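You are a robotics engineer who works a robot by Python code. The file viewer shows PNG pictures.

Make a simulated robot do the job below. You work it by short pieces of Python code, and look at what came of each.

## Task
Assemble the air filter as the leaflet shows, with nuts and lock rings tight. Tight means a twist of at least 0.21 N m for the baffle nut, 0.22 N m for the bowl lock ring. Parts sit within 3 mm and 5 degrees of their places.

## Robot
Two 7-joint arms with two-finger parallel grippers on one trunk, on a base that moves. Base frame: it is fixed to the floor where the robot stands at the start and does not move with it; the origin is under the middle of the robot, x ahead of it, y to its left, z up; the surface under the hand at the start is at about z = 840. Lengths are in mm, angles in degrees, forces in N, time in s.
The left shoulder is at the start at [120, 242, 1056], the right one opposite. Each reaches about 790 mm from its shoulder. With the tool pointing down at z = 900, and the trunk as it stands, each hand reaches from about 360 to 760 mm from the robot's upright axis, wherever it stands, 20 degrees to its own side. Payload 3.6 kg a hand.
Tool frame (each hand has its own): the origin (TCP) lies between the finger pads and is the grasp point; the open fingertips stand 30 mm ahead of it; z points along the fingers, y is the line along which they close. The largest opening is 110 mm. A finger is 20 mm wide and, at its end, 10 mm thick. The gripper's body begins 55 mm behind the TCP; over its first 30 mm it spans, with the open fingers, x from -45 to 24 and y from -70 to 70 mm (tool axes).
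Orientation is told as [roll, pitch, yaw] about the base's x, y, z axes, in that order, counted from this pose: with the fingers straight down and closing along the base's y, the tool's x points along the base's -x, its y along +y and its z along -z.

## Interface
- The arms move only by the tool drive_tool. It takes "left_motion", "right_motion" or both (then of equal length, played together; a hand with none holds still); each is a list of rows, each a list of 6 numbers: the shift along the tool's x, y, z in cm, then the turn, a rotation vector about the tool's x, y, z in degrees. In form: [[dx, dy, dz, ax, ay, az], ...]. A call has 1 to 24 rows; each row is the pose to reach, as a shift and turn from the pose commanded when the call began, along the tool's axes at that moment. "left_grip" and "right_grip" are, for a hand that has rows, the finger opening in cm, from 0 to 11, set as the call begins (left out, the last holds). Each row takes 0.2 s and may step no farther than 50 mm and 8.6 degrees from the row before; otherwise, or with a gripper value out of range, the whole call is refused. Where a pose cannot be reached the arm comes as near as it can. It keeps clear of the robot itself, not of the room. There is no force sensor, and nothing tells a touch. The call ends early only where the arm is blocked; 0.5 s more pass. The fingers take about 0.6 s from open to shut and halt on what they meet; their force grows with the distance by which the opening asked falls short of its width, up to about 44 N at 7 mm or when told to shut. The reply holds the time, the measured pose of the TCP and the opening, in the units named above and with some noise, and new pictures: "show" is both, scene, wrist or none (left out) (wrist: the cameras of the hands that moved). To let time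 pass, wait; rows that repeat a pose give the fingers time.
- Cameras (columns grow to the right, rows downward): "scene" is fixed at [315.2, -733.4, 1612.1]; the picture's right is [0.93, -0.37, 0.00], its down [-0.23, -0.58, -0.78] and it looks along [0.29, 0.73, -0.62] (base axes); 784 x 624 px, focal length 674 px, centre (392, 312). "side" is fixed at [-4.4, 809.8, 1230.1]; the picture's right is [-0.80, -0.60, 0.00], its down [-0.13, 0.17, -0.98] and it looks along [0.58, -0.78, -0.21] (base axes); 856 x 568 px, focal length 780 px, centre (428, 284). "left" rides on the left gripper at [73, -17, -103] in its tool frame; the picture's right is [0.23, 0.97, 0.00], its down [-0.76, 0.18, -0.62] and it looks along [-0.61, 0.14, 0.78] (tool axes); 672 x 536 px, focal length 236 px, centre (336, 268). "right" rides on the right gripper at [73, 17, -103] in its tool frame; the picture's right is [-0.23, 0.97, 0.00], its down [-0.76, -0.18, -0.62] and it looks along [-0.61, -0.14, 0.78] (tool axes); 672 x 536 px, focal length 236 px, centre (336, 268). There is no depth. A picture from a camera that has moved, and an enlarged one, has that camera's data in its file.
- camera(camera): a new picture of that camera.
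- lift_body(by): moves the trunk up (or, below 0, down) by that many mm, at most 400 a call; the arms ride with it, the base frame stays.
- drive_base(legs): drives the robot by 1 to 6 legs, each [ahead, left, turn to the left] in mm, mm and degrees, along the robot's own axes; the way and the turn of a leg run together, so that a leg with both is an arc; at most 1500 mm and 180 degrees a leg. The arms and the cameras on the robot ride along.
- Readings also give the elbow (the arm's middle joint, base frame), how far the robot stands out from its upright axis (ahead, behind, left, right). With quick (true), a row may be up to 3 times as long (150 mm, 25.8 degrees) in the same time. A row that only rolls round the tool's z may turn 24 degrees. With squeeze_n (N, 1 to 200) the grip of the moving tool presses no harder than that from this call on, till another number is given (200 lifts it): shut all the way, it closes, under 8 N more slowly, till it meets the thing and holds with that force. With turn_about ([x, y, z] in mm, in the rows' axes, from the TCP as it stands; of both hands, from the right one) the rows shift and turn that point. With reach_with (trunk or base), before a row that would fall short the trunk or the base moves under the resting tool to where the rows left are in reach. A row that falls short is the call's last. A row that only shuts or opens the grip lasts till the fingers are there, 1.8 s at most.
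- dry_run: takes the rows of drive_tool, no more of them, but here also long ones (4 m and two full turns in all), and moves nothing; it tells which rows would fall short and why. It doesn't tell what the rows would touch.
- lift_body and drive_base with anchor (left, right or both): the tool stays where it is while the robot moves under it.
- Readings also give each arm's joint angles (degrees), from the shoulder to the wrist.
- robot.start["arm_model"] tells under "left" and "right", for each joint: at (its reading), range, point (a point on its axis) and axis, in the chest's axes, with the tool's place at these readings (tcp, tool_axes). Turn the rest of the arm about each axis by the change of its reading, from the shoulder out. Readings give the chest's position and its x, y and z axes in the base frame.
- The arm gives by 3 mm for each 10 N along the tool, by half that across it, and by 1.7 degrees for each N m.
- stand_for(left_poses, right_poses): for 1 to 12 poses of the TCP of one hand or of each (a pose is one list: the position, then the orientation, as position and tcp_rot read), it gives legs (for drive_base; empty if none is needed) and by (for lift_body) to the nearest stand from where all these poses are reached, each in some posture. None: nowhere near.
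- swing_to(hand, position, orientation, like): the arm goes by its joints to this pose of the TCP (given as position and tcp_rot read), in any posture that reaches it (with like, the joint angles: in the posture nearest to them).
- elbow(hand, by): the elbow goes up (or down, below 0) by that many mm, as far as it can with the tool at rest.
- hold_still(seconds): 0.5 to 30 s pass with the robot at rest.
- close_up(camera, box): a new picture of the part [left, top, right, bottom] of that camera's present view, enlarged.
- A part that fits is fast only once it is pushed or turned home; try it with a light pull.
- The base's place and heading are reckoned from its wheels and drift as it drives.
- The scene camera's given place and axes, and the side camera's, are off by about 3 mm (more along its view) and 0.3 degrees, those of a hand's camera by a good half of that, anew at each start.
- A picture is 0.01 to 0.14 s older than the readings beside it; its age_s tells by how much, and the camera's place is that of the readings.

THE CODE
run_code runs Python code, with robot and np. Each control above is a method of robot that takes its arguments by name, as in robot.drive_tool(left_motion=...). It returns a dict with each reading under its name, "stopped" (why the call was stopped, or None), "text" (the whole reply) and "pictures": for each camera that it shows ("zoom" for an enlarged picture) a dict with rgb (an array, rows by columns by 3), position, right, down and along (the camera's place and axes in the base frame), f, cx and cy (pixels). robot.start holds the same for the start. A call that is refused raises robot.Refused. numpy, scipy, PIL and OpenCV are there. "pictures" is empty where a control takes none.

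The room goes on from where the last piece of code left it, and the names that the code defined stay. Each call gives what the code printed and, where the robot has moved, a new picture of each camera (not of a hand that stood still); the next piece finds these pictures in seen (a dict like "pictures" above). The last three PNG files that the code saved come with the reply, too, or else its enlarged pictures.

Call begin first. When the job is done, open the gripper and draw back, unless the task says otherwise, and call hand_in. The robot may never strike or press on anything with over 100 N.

Request:
begin()

```text
The code runs in /workdir/runs/start0.
time_s: 0.0
left_position: [316.6, 147.1, 1223.8]
left_tcp_rot: [-0.1, 0.2, 0.0]
left_gripper_width: 109.9
left_joint angles: [158.6, 35.3, -78.2, 103.3, -96.5, 151.4, -156.8]
left_elbow: [283.6, 400.0, 1274.9]
right_position: [394.7, -120.5, 1154.3]
right_tcp_rot: [0.0, 0.0, 0.0]
right_gripper_width: 110.1
right_joint angles: [152.3, 32.5, -89.3, 104.2, -92.3, 130.2, -149.5]
right_elbow: [315.1, -386.3, 1254.6]
trunk travel left (down, up): [-175.0, 588.0]
robot x, y, heading: [-3.1, 1.0, -0.2]
stands out: [450.0, 276.0, 466.0, 444.0]
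chest position: [100.8, -0.3, 1062.1]
chest axes: [[0.9595, 0.0, -0.2818], [0.0, 1.0, 0.0], [0.2818, 0.0, 0.9595]]
at 0 s; pictures: scene, right, left, side
```

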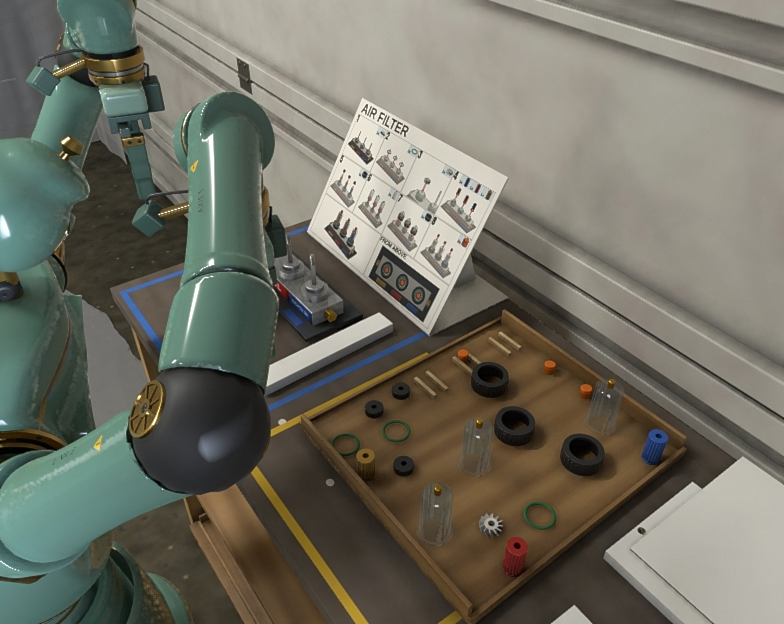

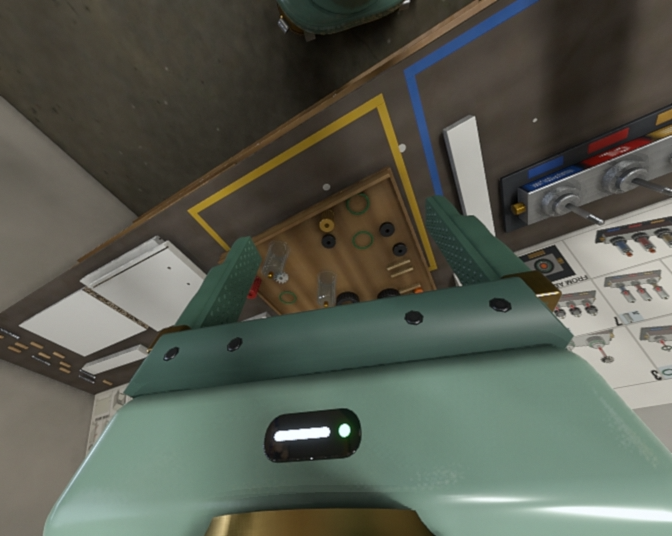

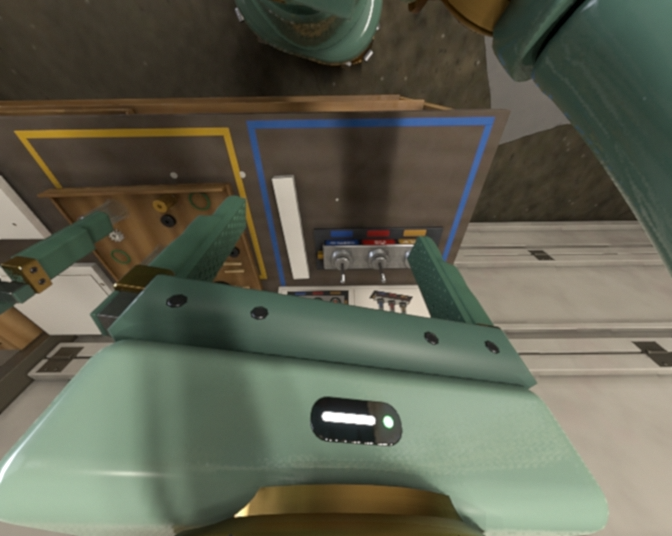

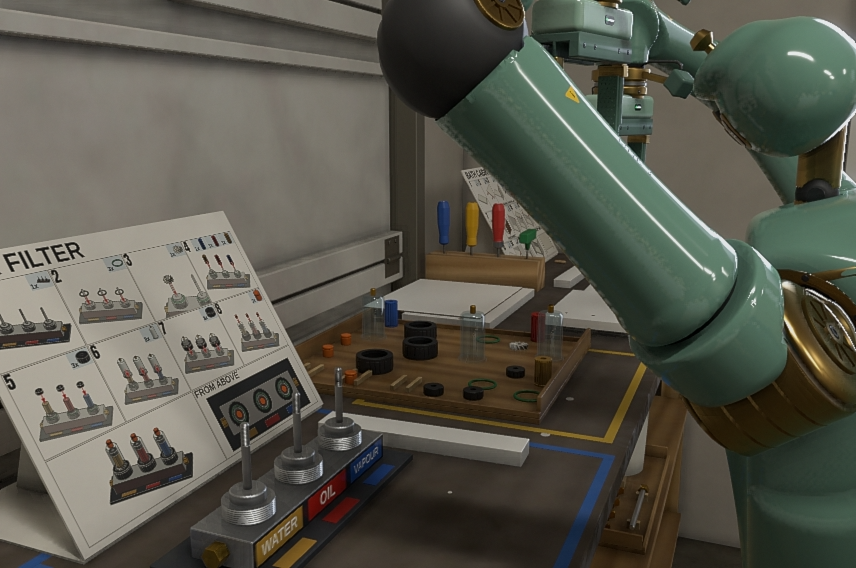

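```python
from PIL import Image
import json
def save(p,name,scale=1):
    im=Image.fromarray(p['rgb'])
    if scale!=1: im=im.resize((int(im.width*scale),int(im.height*scale)),Image.LANCZOS)
    im.save(name)
def zoom(cam,box,name=None):
    r=robot.close_up(camera=cam,box=box)
    p=r['pictures']['zoom']
    if name: save(p,name)
    return p
print({k:v for k,v in robot.start.items() if k not in('pictures',)})
a=zoom('scene',[300,90,520,340],'z1.png')
b=zoom('side',[0,200,330,568],'z2.png')
c=zoom('scene',[290,300,700,624],'z3.png')
print(a['rgb'].shape)
```

```text
{'stopped': None, 'text': 'time_s: 0.0\nleft_position: [316.6, 147.1, 1223.8]\nleft_tcp_rot: [-0.1, 0.2, 0.0]\nleft_gripper_width: 109.9\nleft_joint angles: [158.6, 35.3, -78.2, 103.3, -96.5, 151.4, -156.8]\nleft_elbow: [283.6, 400.0, 1274.9]\nright_position: [394.7, -120.5, 1154.3]\nright_tcp_rot: [0.0, 0.0, 0.0]\nright_gripper_width: 110.1\nright_joint angles: [152.3, 32.5, -89.3, 104.2, -92.3, 130.2, -149.5]\nright_elbow: [315.1, -386.3, 1254.6]\ntrunk travel left (down, up): [-175.0, 588.0]\nrobot x, y, heading: [-3.1, 1.0, -0.2]\nstands out: [450.0, 276.0, 466.0, 444.0]\nchest position: [100.8, -0.3, 1062.1]\nchest axes: [[0.9595, 0.0, -0.2818], [0.0, 1.0, 0.0], [0.2818, 0.0, 0.9595]]', 'time_s': 0.0, 'left_position': [316.6, 147.1, 1223.8], 'left_tcp_rot': [-0.1, 0.2, 0.0], 'left_gripper_width': 109.9, 'left_joint angles': [158.6, 35.3, -78.2, 103.3, -96.5, 151.4, -156.8], 'left_elbow': [283.6, 400.0, 1274.9], 'right_position': [394.7, -120.5, 1154.3], 'right_tcp_rot': [0.0, 0.0, 0.0], 'right_gripper_width': 110.1, 'right_joint angles': [152.3, 32.5, -89.3, 104.2, -92.3, 130.2, -149.5], 'right_elbow': [315.1, -386.3, 1254.6], 'trunk travel left (down, up)': [-175.0, 588.0], 'robot x, y, heading': [-3.1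, 1.0, -0.2], 'stands out': [450.0, 276.0, 466.0, 444.0], 'chest position': [100.8, -0.3, 1062.1], 'chest axes': [[0.9595, 0.0, -0.2818], [0.0, 1.0, 0.0], [0.2818, 0.0, 0.9595]], 'arm_model': {'left': {'at': [158.62, 35.32, -78.16, 103.33, -96.47, 151.35, -156.84], 'range': [[-66.0, 170.0], [-23.0, 147.0], [-147.0, 147.0], [2.0, 144.0], [-164.0, 164.0], [-164.0, 164.0], [-172.0, 172.0]], 'point': [[19.3, 173.7, 0.1], [19.3, 241.7, 0.1], [47.1, 295.8, 71.3], [112.4, 398.8, 254.8], [116.0, 325.9, 318.2], [105.4, 147.7, 398.6], [120.8, 147.6, 345.8]], 'axis': [[0.0, -1.0, 0.0], [-0.9314, 0.0, 0.364], [-0.297, -0.5782, -0.7599], [0.9548, -0.1674, -0.2458], [0.054, 0.9104, -0.4103], [0.1854, 0.7973, 0.5744], [-0.2808, 0.0012, 0.9598]], 'slides': [False, False, False, False, False, False, False], 'tcp': [158.8, 147.4, 216.2], 'tool_axes': [[-0.9598, -0.0017, -0.2808], [-0.0013, 1.0, -0.0016], [0.2808, -0.0012, -0.9598]]}, 'right': {'at': [152.32, 32.48, -89.27, 104.22, -92.31, 130.2, -149.53], 'range': [[-66.0, 170.0], [-23.0, 147.0], [-147.0, 147.0], [2.0, 144.0], [-164.0, 164.0], [-164.0, 164.0], [-172.0, 172.0]], 'point': [[19.3, -173.7, 0.1], [19.3, -241.7, 0.1], [56.0, -292.0, 70.1], [148.4, -384.7, 247.3], [173.6, -306.3, 298.0], [199.9, -120.3, 353.4], [215.4, -120.3, 300.7]], 'axis': [[0.0, -1.0, 0.0], [0.8858, 0.0, -0.4641], [0.3915, -0.537, 0.7473], [-0.8889, -0.0107, 0.458], [0.1345, 0.9496, 0.2832], [-0.2807, 0.7464, -0.6034], [0.2813, 0.0001, -0.9596]], 'slides': [False, False, False, False, False, False, False], 'tcp': [253.4, -120.3, 171.1], 'tool_axes': [[-0.9596, 0.0, -0.2813], [0.0, 1.0, 0.0001], [0.2813, 0.0001, -0.9596]]}}}
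(624, 784, 3)
at 0 s; pictures: z1.png, z2.png, z3.png
```

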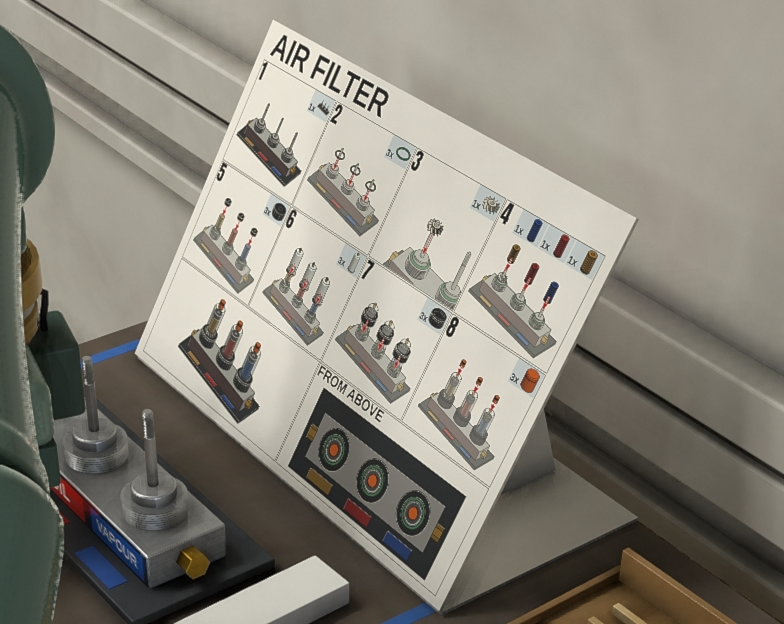

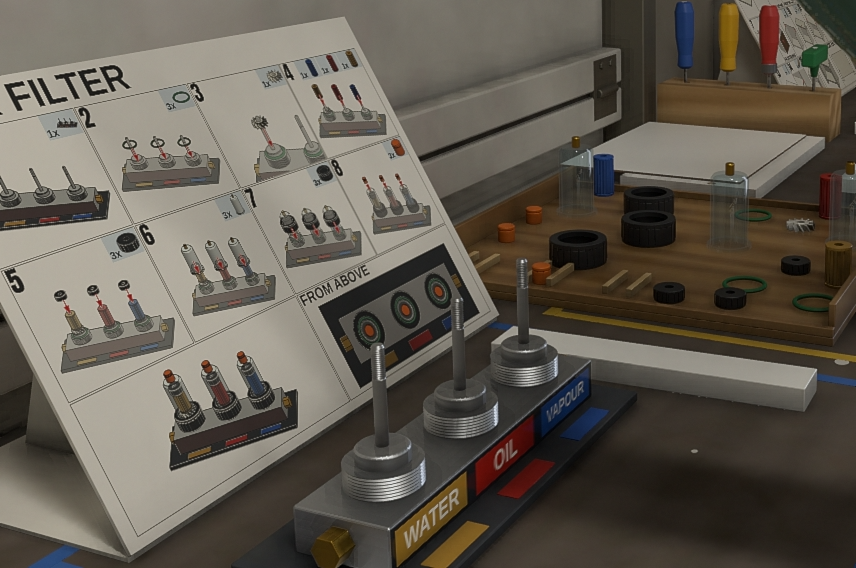

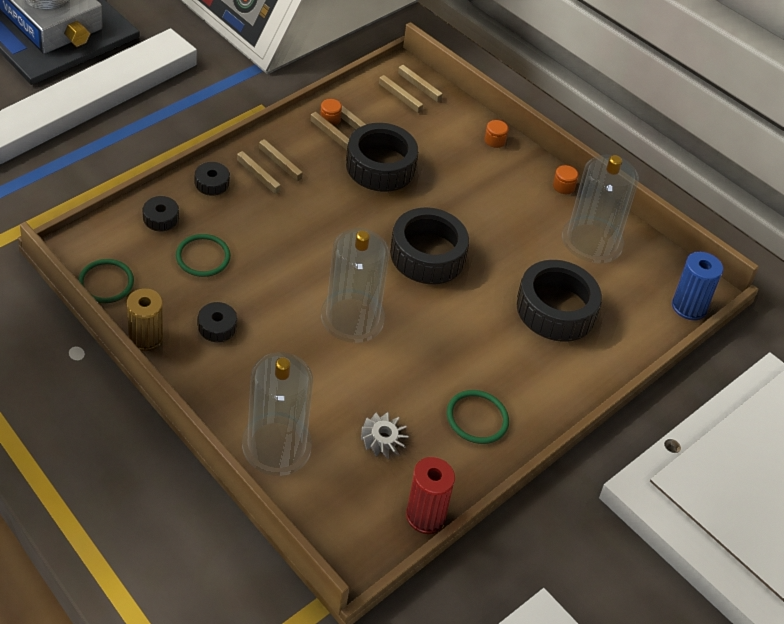

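```python
a=zoom('scene',[345,105,435,190],'z1.png')
b=zoom('scene',[400,145,505,240],'z2.png')
c=zoom('scene',[320,150,425,265],'z3.png')
```

```text
at 0 s; pictures: z1.png, z2.png, z3.png
```

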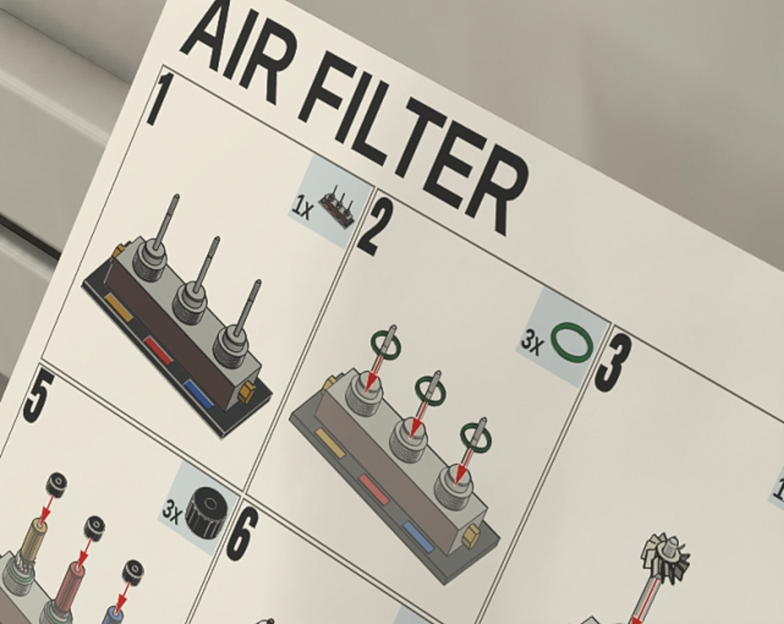

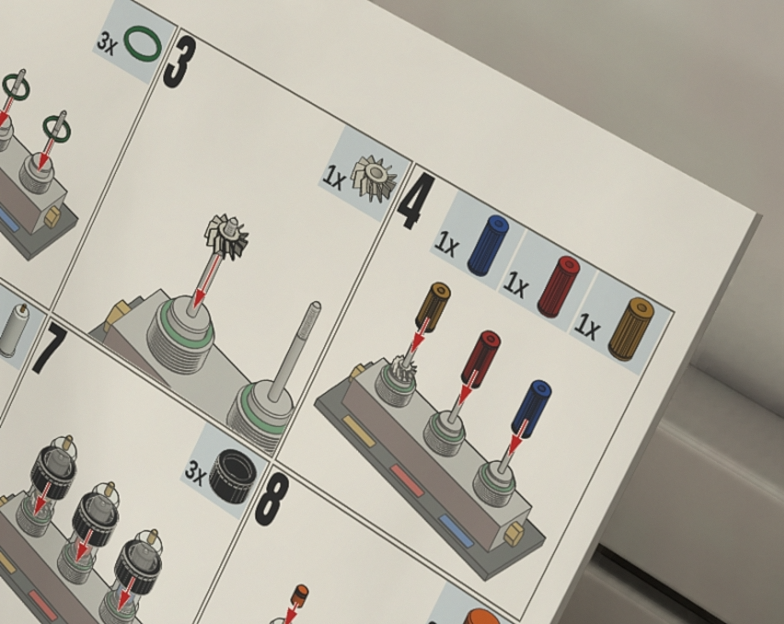

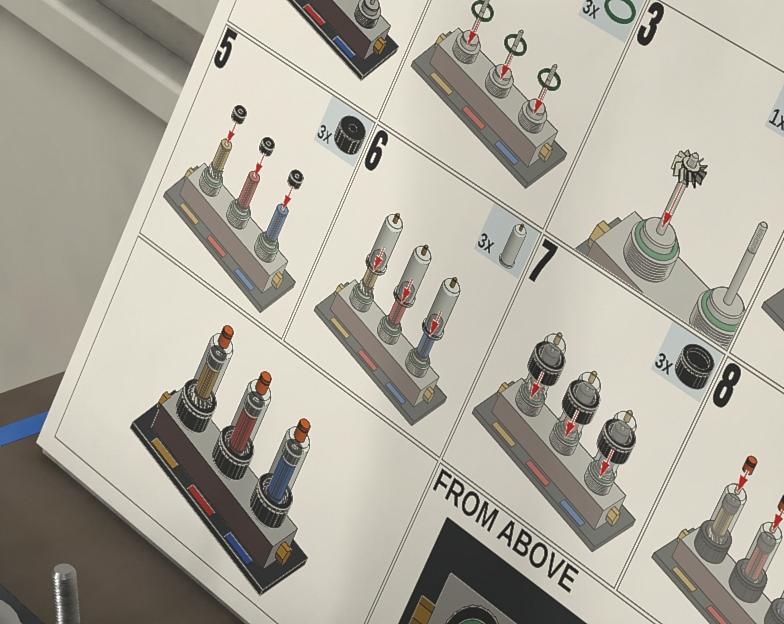

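```python
a=zoom('side',[0,250,150,350],'z1.png')
b=zoom('side',[125,225,275,325],'z2.png')
c=zoom('side',[150,290,310,400],'z3.png')
```

```text
at 0 s; pictures: z1.png, z2.png, z3.png
```

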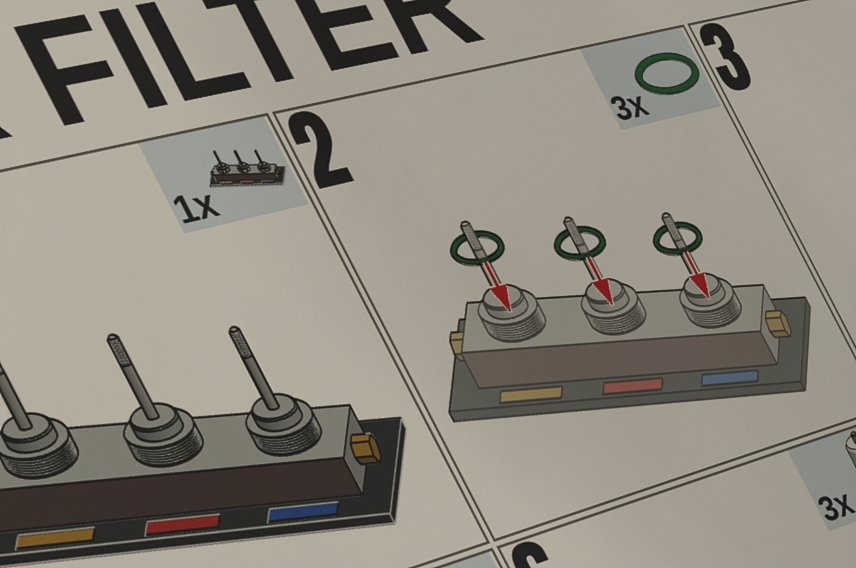

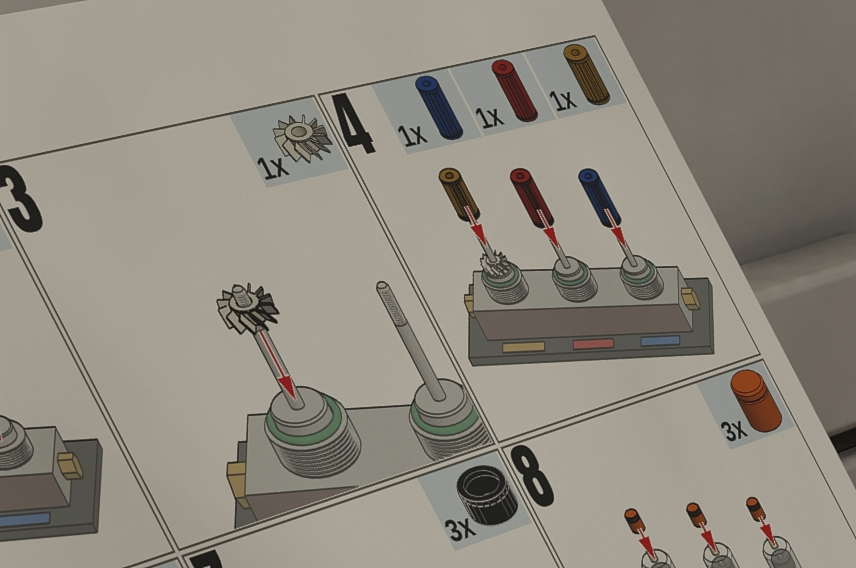

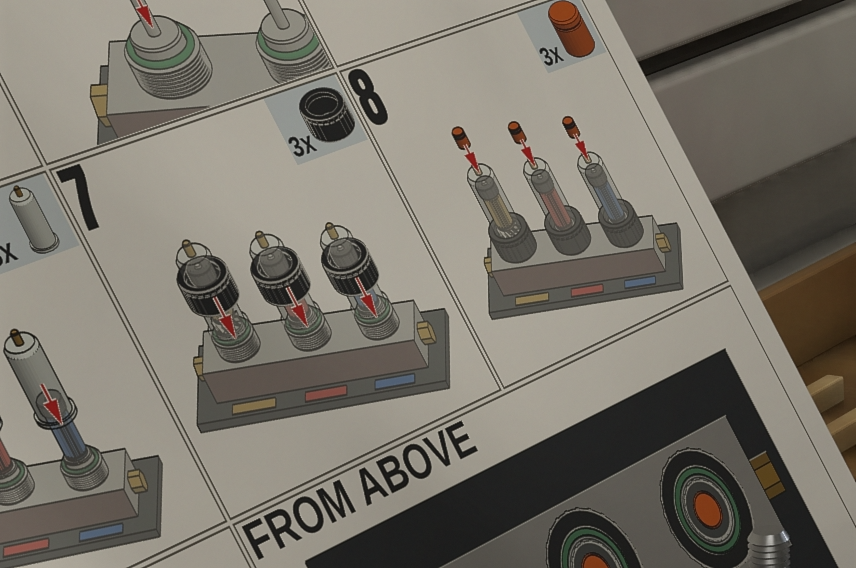

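```python
a=zoom('side',[0,335,190,460],'z1.png')
b=zoom('side',[80,360,320,520],'z2.png')
c=zoom('side',[170,360,430,568],'z3.png')
```

```text
at 0 s; pictures: z1.png, z2.png, z3.png
```

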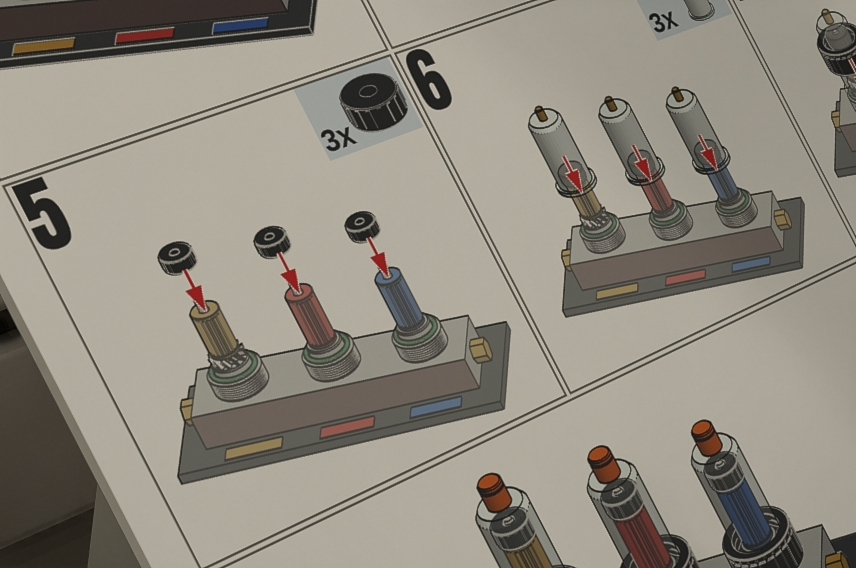

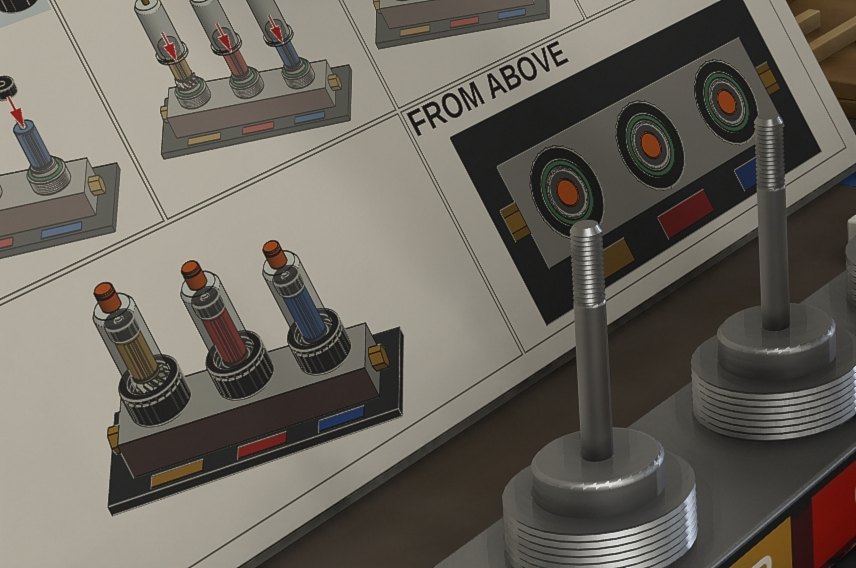

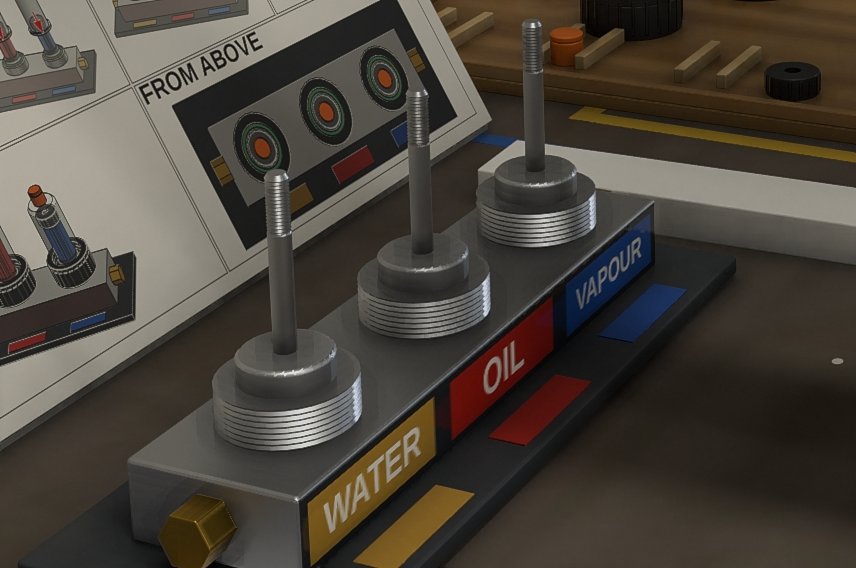

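```python
a=zoom('scene',[320,370,450,490],'z1.png')
b=zoom('scene',[410,470,570,590],'z2.png')
c=zoom('scene',[440,325,620,460],'z3.png')
for k in robot.start['pictures']:
    p=robot.start['pictures'][k]
    print(k,{kk:(vv if kk!='rgb' else vv.shape) for kk,vv in p.items()})
print({kk:(vv if kk!='rgb' else vv.shape) for kk,vv in a.items()})
```

```text
scene {'position': array([ 315.2, -733.4, 1612.1]), 'right': array([ 0.928 , -0.3725,  0.    ]), 'down': array([-0.2325, -0.5792, -0.7813]), 'along': array([ 0.2911,  0.7251, -0.6241]), 'f': 674.1, 'cx': 392.0, 'cy': 312.0, 'age_s': 0.034, 'rgb': (624, 784, 3)}
right {'position': array([ 321.4, -102.4, 1258.1]), 'right': array([ 2.269e-01,  9.739e-01, -1.000e-04]), 'down': array([ 0.7625, -0.1776,  0.6222]), 'along': array([ 0.606 , -0.1412, -0.7828]), 'f': 235.7, 'cx': 336.0, 'cy': 268.0, 'age_s': 0.047, 'rgb': (536, 672, 3)}
left {'position': array([ 242.3,  130.7, 1327.8]), 'right': array([-2.292e-01,  9.734e-01, -1.000e-04]), 'down': array([0.7622, 0.1796, 0.6219]), 'along': array([ 0.6054,  0.1425, -0.783 ]), 'f': 235.7, 'cx': 336.0, 'cy': 268.0, 'age_s': 0.047, 'rgb': (536, 672, 3)}
side {'position': array([  -4.4,  809.8, 1230.1]), 'right': array([-0.8019, -0.5974,  0.    ]), 'down': array([-0.1252,  0.1681, -0.9778]), 'along': array([ 0.5842, -0.7841, -0.2096]), 'f': 780.3, 'cx': 428.0, 'cy': 284.0, 'age_s': 0.048, 'rgb': (568, 856, 3)}
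{'position': array([ 315.2, -733.4, 1612.1]), 'right': array([ 0.928 , -0.3725,  0.    ]), 'down': array([-0.2325, -0.5792, -0.7813]), 'along': array([ 0.2911,  0.7251, -0.6241]), 'f': 3505.3, 'cx': 428.4, 'cy': -301.6, 'age_s': 0.034, 'rgb': (624, 784, 3)}
at 0 s; pictures: z1.png, z2.png, z3.png
```

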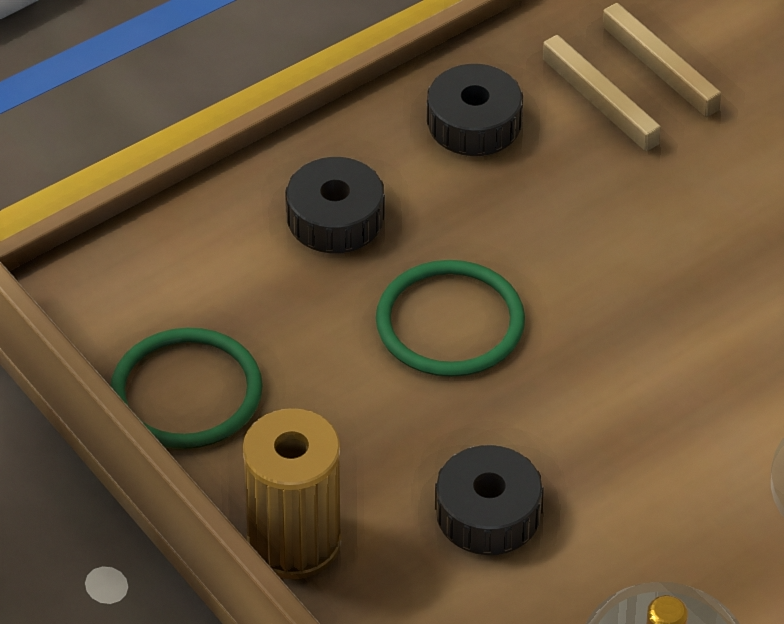

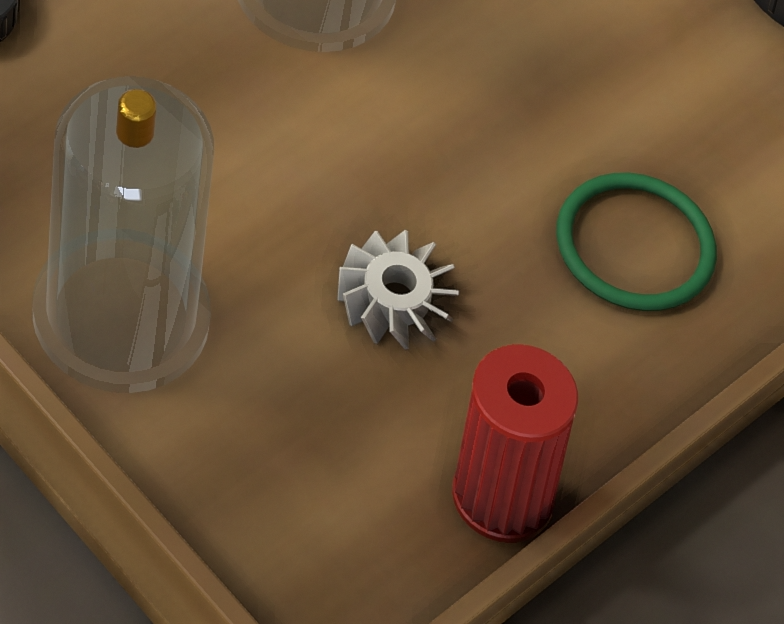

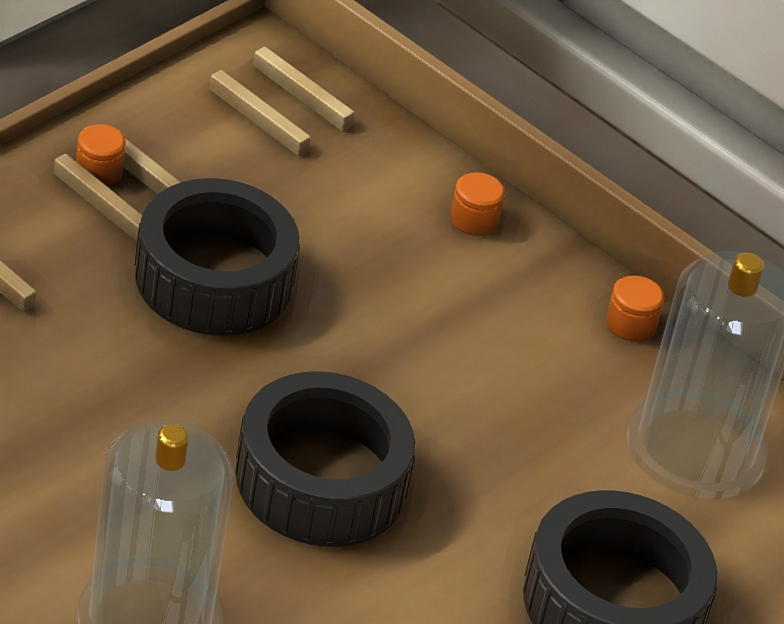

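```python
import cv2
from scipy.spatial.transform import Rotation as Rot
from scipy.optimize import least_squares
np.set_printoptions(precision=2,suppress=True,linewidth=150)
def ray(p,u,v):
    d=np.array(p['along'])+np.array(p['right'])*(u-p['cx'])/p['f']+np.array(p['down'])*(v-p['cy'])/p['f']
    return np.array(p['position'],float),d/np.linalg.norm(d)
def onz(p,u,v,z):
    o,d=ray(p,u,v); return o+d*(z-o[2])/d[2]
def proj(p,X):
    X=np.asarray(X,float)-np.array(p['position'])
    z=X@np.array(p['along'])
    return np.stack([p['cx']+p['f']*(X@np.array(p['right']))/z,p['cy']+p['f']*(X@np.array(p['down']))/z],-1)
def tri(rays):
    A=np.zeros((3,3));b=np.zeros(3)
    for o,d in rays:
        M=np.eye(3)-np.outer(d,d);A+=M;b+=M@o
    X=np.linalg.solve(A,b)
    return X,[float(np.linalg.norm((np.eye(3)-np.outer(d,d))@(X-o))) for o,d in rays]
S0=robot.start['pictures']['scene'];D0=robot.start['pictures']['side']
s1=zoom('side',[300,280,440,400],'z1.png')
s2=zoom('side',[420,290,580,410],'z2.png')
s3=zoom('scene',[265,235,375,335],'z3.png')
```

```text
at 0 s; pictures: z1.png, z2.png, z3.png
```

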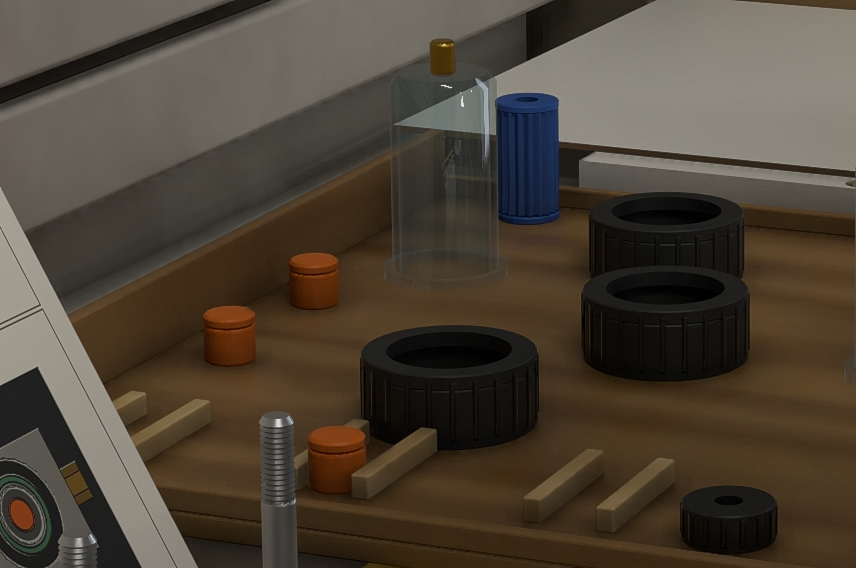

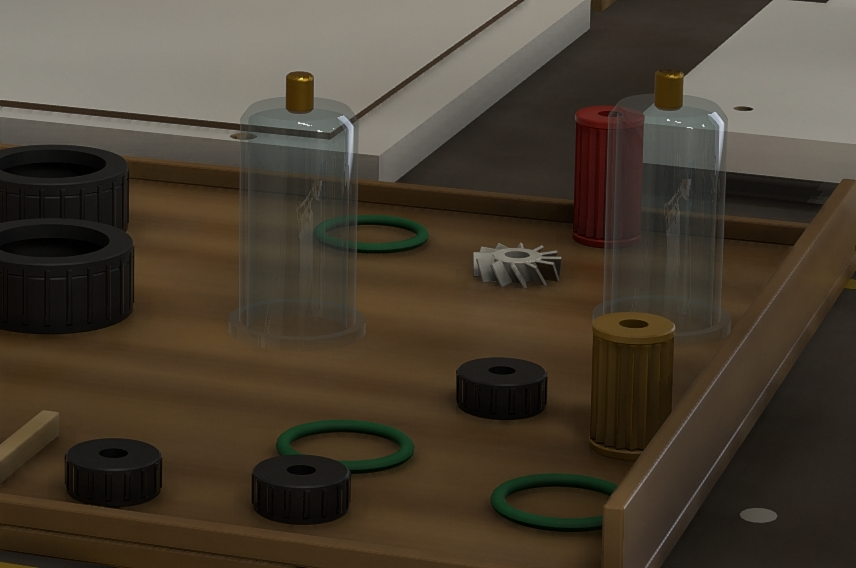

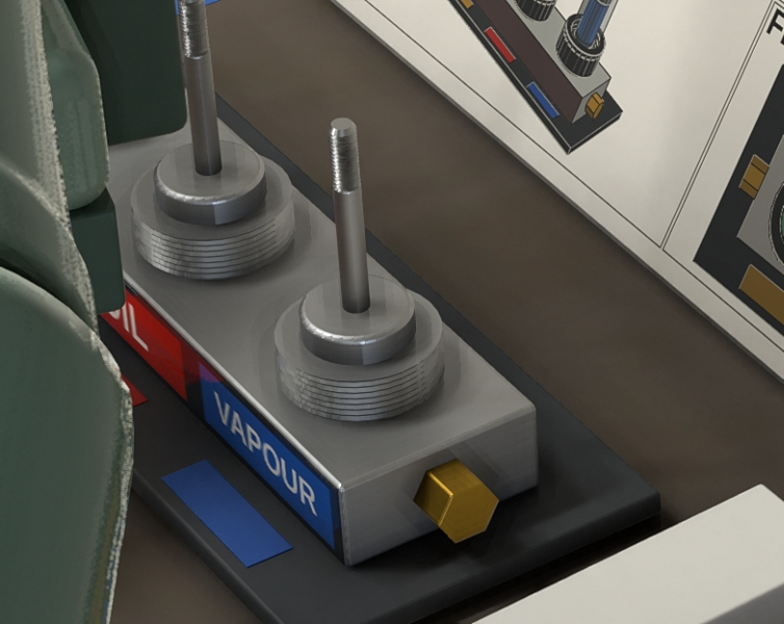

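```python
M={'nut1':[(a,475,95),(s2,113,453)],'nut2':[(a,335,190),(s2,301,469)],'nut3':[(a,489,485),(s2,501,370)],
'yel':[(a,291,444),(s2,633,323)],'red':[(b,525,388),(s2,611,114)],'vane':[(b,399,279),(s2,517,255)],
'o1':[(a,450,317),(s2,345,446)],'o2':[(a,187,387),(s2,559,502)],'o3':[(b,636,241),(s2,371,233)],
'bowlA':[(b,137,104),(s2,669,73)],'bowlB':[(c,173,436),(s2,300,75)],'bowlC':[(c,747,265),(s1,443,42)],
'cap1':[(c,101,139),(s1,337,435)],'cap2':[(c,478,188),(s1,229,314)],'cap3':[(c,638,292),(s1,314,261)],
'ring1':[(c,219,224),(s1,450,350)],'ring2':[(c,327,425),(s1,666,288)],'ring3':[(c,623,548),(s1,667,212)],
'studV':[(s3,343,126),(s1,277,415)],'blue':[(S0,659,433),(s1,527,99)]}
P0={}
for k,v in M.items():
    X,e=tri([ray(*q) for q in v]);P0[k]=X;print(k,X,np.round(e,1))
def size(p,X,px): return px*((np.array(X)-p['position'])@p['along'])/p['f']
print('nut',size(a,P0['nut3'],108),'hole',size(a,P0['nut3'],31),'o',size(a,P0['o1'],149),size(a,P0['o1'],119),'yel',size(a,P0['yel'],96),size(a,P0['yel'],34))
print('vane',size(b,P0['vane'],122),'ring',size(c,P0['ring2'],176),size(c,P0['ring2'],122),'cap',size(c,P0['cap2'],51),'bowl',size(s2,P0['bowlB'],118),size(s2,P0['bowlB'],137),size(s2,P0['bowlB'],28))
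print('stud',size(s3,P0['studV'],27),size(s3,P0['studV']-[0,0,70],114),size(s3,P0['studV']-[0,0,80],168))
```

```text
nut1 [612.68 -36.12 856.46] [3.6 3.6]
nut2 [559.44 -57.5  856.8 ] [3.7 3.7]
nut3 [ 559.98 -174.41  856.37] [3.8 3.8]
yel [ 507.69 -163.67  884.81] [3.7 3.7]
red [ 626.78 -365.05  891.81] [3.3 3.3]
vane [ 629.57 -303.75  851.69] [3.5 3.5]
o1 [ 575.85 -107.16  846.46] [3.7 3.7]
o2 [ 497.9  -103.55  846.5 ] [4.2 4.2]
o3 [ 697.36 -313.52  845.61] [3.7 3.7]
bowlA [ 559.66 -281.1   933.41] [3.5 3.5]
bowlB [ 657.53 -203.2   933.27] [3.6 3.6]
bowlC [ 868.78 -205.47  932.17] [3.7 3.7]
cap1 [738.67  -1.68 860.69] [3.5 3.5]
cap2 [858.22 -78.03 859.92] [3.6 3.6]
cap3 [ 881.95 -146.76  859.55] [3.3 3.3]
ring1 [751.41 -69.38 869.96] [2.3 2.3]
ring2 [ 738.8  -169.66  869.69] [2.5 2.5]
ring3 [ 801.14 -251.99  869.14] [2.3 2.3]
studV [551.57 221.94 963.14] [3.3 3.3]
blue [ 897.58 -286.6   892.74] [1.4 1.4]
nut 29.21550700883915 hole 8.385932567351977 o 42.838431244165385 34.213243745340144 yel 25.279607210462345 8.953194220372081
vane 32.41499895603003 ring 59.66889846914907 41.36139552975106 cap 19.154193100032103 bowl 39.720154111140424 46.115772145985076 9.425121314507898
stud 7.487769657515678 32.799013273958465 48.5846481576471
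at 0 s; pictures: none, as the robot has not moved
```

```python
R0=np.diag([-1.,1,-1])
def Rm(rpy): return Rot.from_euler('xyz',rpy,degrees=True).as_matrix()@R0
def rpy(R): return Rot.from_matrix(R@R0.T).as_euler('xyz',degrees=True)
print('table edge',onz(S0,112,288,840),onz(S0,325,620,840),onz(S0,200,480,840))
print('tray corners',[onz(S0,*q,860) for q in [(302,416),(505,310),(687,440),(470,605)]])
print('leaflet',onz(S0,307,231,840),onz(S0,430,335,840), tri([ray(S0,507,177),ray(D0,223,211)]))
print('studs',[onz(D0,*q,963) for q in [(245,423),(296,394),(339,368)]])
print('bar',[onz(S0,*q,860) for q in [(379,313),(393,324),(267,391)]],onz(D0,529,439,860))
def sf(**k):
    r=robot.stand_for(**k); print(r['text'][:400])
sf(right_poses=[[897,-286,890,0,0,0]])
sf(right_poses=[[897,-286,890,0,0,0],[882,-147,870,0,0,0],[498,-103,870,0,0,0]])
sf(right_poses=[[897,-286,890,0,0,0],[882,-147,870,0,0,0],[498,-103,870,0,0,0],[550,222,1000,0,0,0],[550,370,1000,0,0,0]])
sf(right_poses=[[550,222,1000,0,0,0],[550,370,1000,0,0,0]])
sf(left_poses=[[550,222,1000,0,0,0],[550,370,1000,0,0,0],[560,-100,870,0,0,0]])
```

```text
table edge [203.73 432.55 840.  ] [ 388.1  -341.89  840.  ] [285.82 -85.74 840.  ]
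tray corners [array([447.85, -41.06, 860.  ]), array([856.31,  70.22, 860.  ]), array([ 951.05, -293.21,  860.  ]), array([ 547.32, -397.62,  860.  ])]
leaflet [609.38 492.23 840.  ] [713.23  78.54 840.  ] (array([ 859.77,  119.7 , 1101.43]), [2.2610688485746326, 2.2610688485744257])
studs [array([517.55, 382.44, 963.  ]), array([535.43, 302.92, 963.  ]), array([557.34, 217.79, 963.  ])]
bar [array([643.41, 146.4 , 860.  ]), array([655.1 , 108.56, 860.  ]), array([411.64,  29.87, 860.  ])] [413.08  50.93 860.  ]
legs: [[150.0, -450.0, 0.0], [0.0, 0.0, 60.0]]
by: -100.0
legs: [[150.0, -450.0, 0.0], [0.0, 0.0, 60.0]]
by: -100.0
legs: None
by: None
legs: [[0.0, 75.0, 0.0], [0.0, 0.0, 60.0]]
by: 0.0
legs: [[0.0, 0.0, -15.0]]
by: 0.0
at 0 s; pictures: scene, side
```

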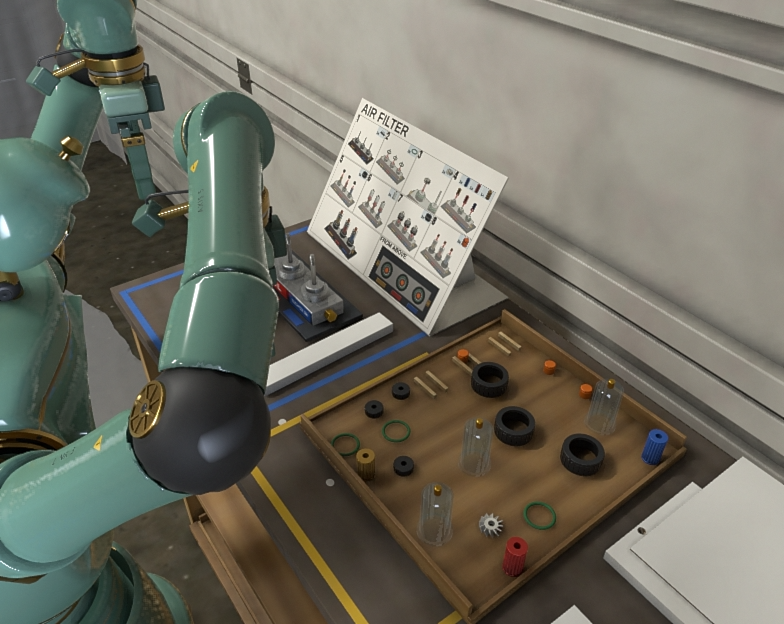

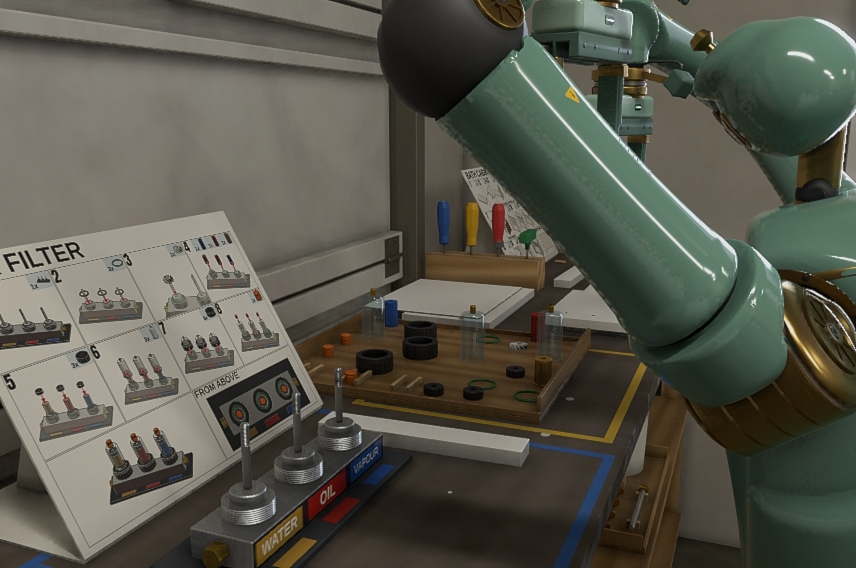

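```python
import pickle,os
ST={'r':robot.start}
CMD={h:[np.array(robot.start[h+'_position'],float),Rm(robot.start[h+'_tcp_rot'])] for h in('left','right')}
def upd(r):
    ST['r']=r
    if r.get('stopped'): print('STOPPED:',r['stopped'])
    return r
def meas(h,r=None):
    r=r or ST['r']; return np.array(r[h+'_position'],float),Rm(r[h+'_tcp_rot'])
def sync(h=None):
    for k in ([h] if h else ['left','right']): CMD[k]=list(meas(k))
def rows_for(h,poses):
    p0,Ra=CMD[h]
    return [list(map(float,np.r_[Ra.T@(p-p0)/10,Rot.from_matrix(Ra.T@R).as_rotvec(degrees=True)])) for p,R in poses]
def interp(p0,Ra,p1,Rb,v=30,w=7):
    rv=Rot.from_matrix(Ra.T@Rb).as_rotvec(degrees=True)
    n=max(1,int(np.ceil(max(np.linalg.norm(p1-p0)/v,np.linalg.norm(rv)/w)-1e-9)))
    return [(p0+(p1-p0)*i/n,Ra@Rot.from_rotvec(rv*i/n,degrees=True).as_matrix()) for i in range(1,n+1)]
def play(h,poses,grip=None,**kw):
    i=0
    while i<len(poses):
        ch=[];
        for q in poses[i:i+24]:
            if ch and np.linalg.norm(Rot.from_matrix(CMD[h][1].T@q[1]).as_rotvec(degrees=True))>170: break
            ch.append(q)
        args={h+'_motion':rows_for(h,ch)}
        if grip is not None: args[h+'_grip']=grip/10
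        r=upd(robot.drive_tool(**args,**kw))
        CMD[h]=[ch[-1][0].copy(),ch[-1][1].copy()]
        if r.get('stopped'):
            print(r['text']); sync(h); raise RuntimeError('stopped')
        i+=len(ch)
    return r
def err(h):
    p,R=meas(h); return p-CMD[h][0],Rot.from_matrix(R@CMD[h][1].T).as_rotvec(degrees=True)
def go(h,p=None,R=None,v=30,w=7,grip=None,**kw):
    p=CMD[h][0] if p is None else np.array(p,float)
    R=CMD[h][1] if R is None else (Rm(R) if np.ndim(R)==1 else R)
    return play(h,interp(*CMD[h],p,R,v,w),grip,**kw)
def stat(h=None):
    r=ST['r']
    for k in ([h] if h else ['left','right']):
        print(k,r[k+'_position'],r[k+'_tcp_rot'],'w',r[k+'_gripper_width'],'q',r[k+'_joint angles'],'err',*err(k))
    if not h: print('base',r['robot x, y, heading'],'chest',r['chest position'],r['chest axes'][0],'trunk',r['trunk travel left (down, up)'],'out',r['stands out'])
for i in range(4):
    upd(robot.hold_still(seconds=0.5)); stat('right')
r=robot.camera(camera='right'); print(r['text']); print(r.keys())
zoom('left',[150,0,550,200],'z1.png')
zoom('side',[540,330,856,568],'z2.png')
zoom('scene',[0,420,330,624],'z3.png');
```

```text
right [394.5, -120.2, 1154.6] [0.0, 0.0, 0.0] w 110.1 q [152.3, 32.4, -89.3, 104.1, -92.3, 130.3, -149.6] err [-0.2  0.3  0.3] [0. 0. 0.]
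right [394.4, -120.2, 1154.7] [0.0, 0.0, 0.0] w 110.1 q [152.4, 32.4, -89.2, 104.1, -92.3, 130.3, -149.5] err [-0.3  0.3  0.4] [0. 0. 0.]
right [394.4, -120.1, 1154.7] [0.0, 0.0, 0.0] w 110.1 q [152.4, 32.4, -89.2, 104.1, -92.3, 130.3, -149.5] err [-0.3  0.4  0.4] [0. 0. 0.]
right [394.4, -120.2, 1154.7] [0.0, 0.0, 0.0] w 110.1 q [152.4, 32.4, -89.2, 104.1, -92.3, 130.3, -149.5] err [-0.3  0.3  0.4] [0. 0. 0.]
taken
dict_keys(['stopped', 'text', 'taken', 'pictures'])
at 2 s; pictures: scene, side, z1.png, z2.png, z3.png
```

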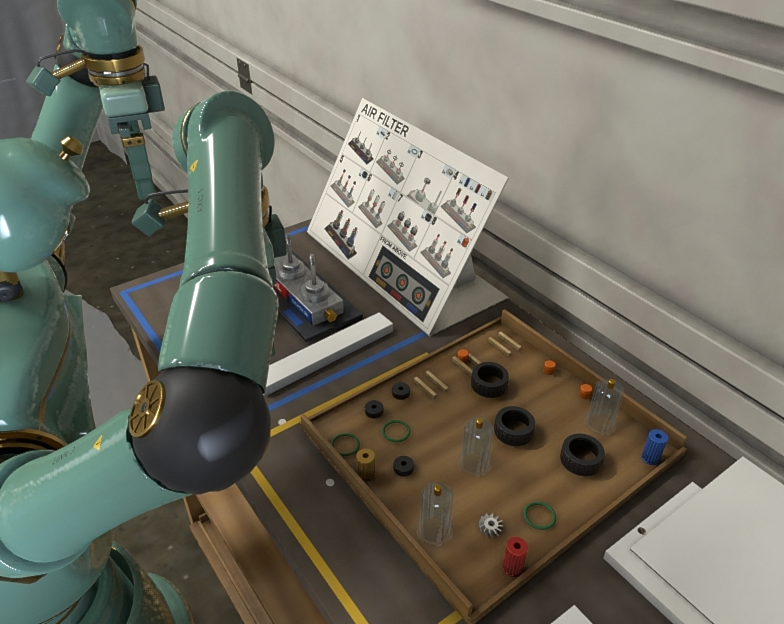

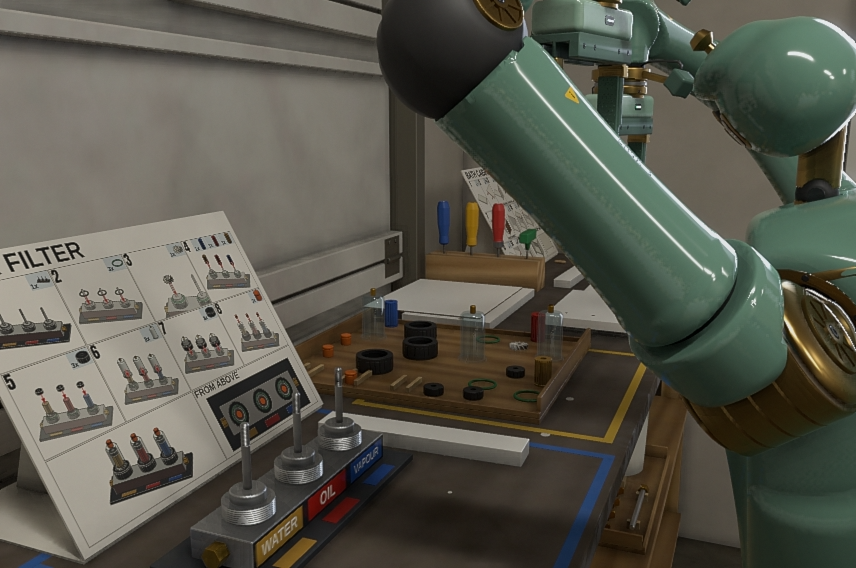

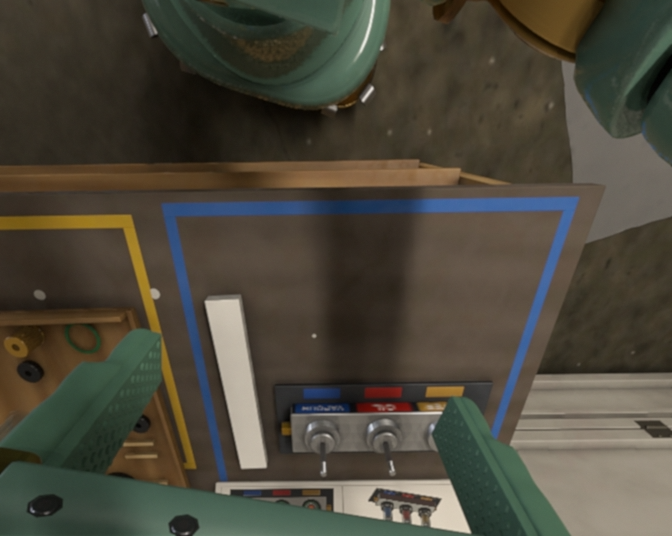

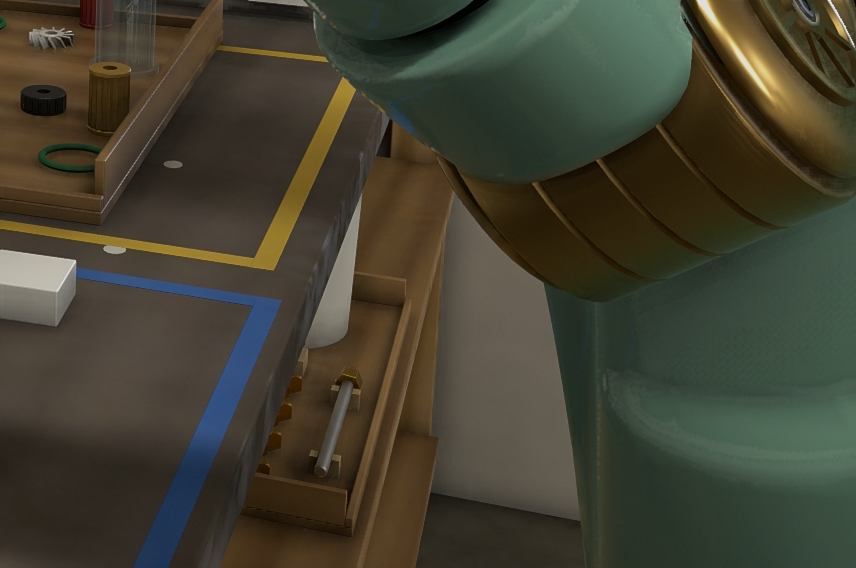

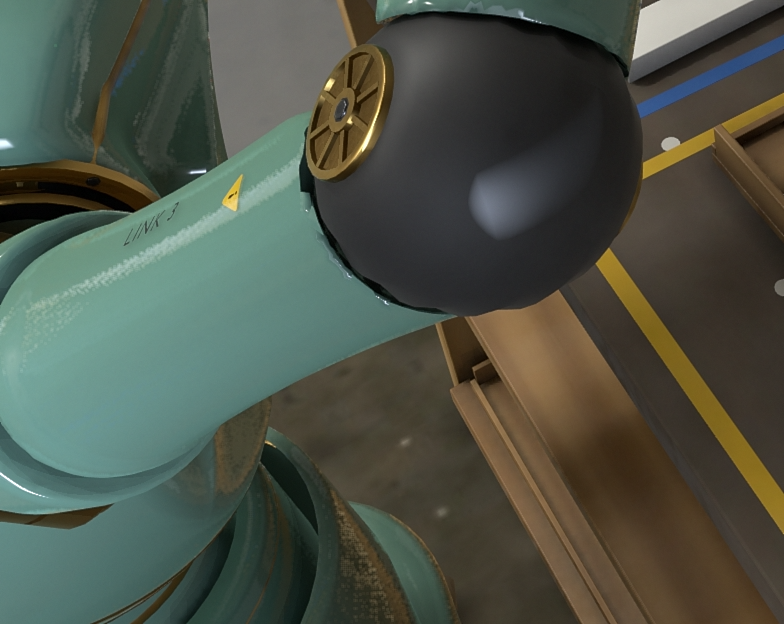

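```python
for by in (-60,-60):
    upd(robot.lift_body(by=by)); stat()
sync()
```

```text
left [314.9, 146.0, 1165.1] [-0.1, 0.1, 0.0] w 109.9 q [164.3, 35.8, -75.2, 106.2, -91.8, 150.1, -151.3] err [ -1.7  -1.1 -58.7] [-0.  -0.1  0. ]
right [392.3, -120.7, 1094.9] [0.0, -0.1, 0.1] w 110.1 q [154.2, 33.3, -82.1, 108.5, -93.5, 133.6, -145.0] err [ -2.4  -0.2 -59.4] [ 0.  -0.1  0.1]
base [-3.2, 1.0, -0.2] chest [129.0, -0.7, 1001.5] [0.9342, 0.0, -0.3568] trunk [-115.0, 648.0] out [449.0, 276.0, 469.0, 452.0]
left [313.5, 147.8, 1105.2] [-0.2, -0.4, 0.2] w 109.9 q [168.0, 35.0, -68.1, 108.4, -90.1, 151.9, -145.4] err [  -3.1    0.7 -118.6] [-0.1 -0.6  0.2]
right [393.4, -119.4, 1035.4] [0.0, -0.1, 0.1] w 110.1 q [157.8, 33.3, -75.8, 112.1, -92.7, 136.0, -140.1] err [  -1.3    1.1 -118.9] [ 0.  -0.1  0.1]
base [-3.2, 1.0, -0.2] chest [158.2, 0.0, 941.1] [0.898, 0.0, -0.4401] trunk [-55.0, 708.0] out [456.0, 276.0, 469.0, 456.0]
at 5 s; pictures: scene, right, left, side
```

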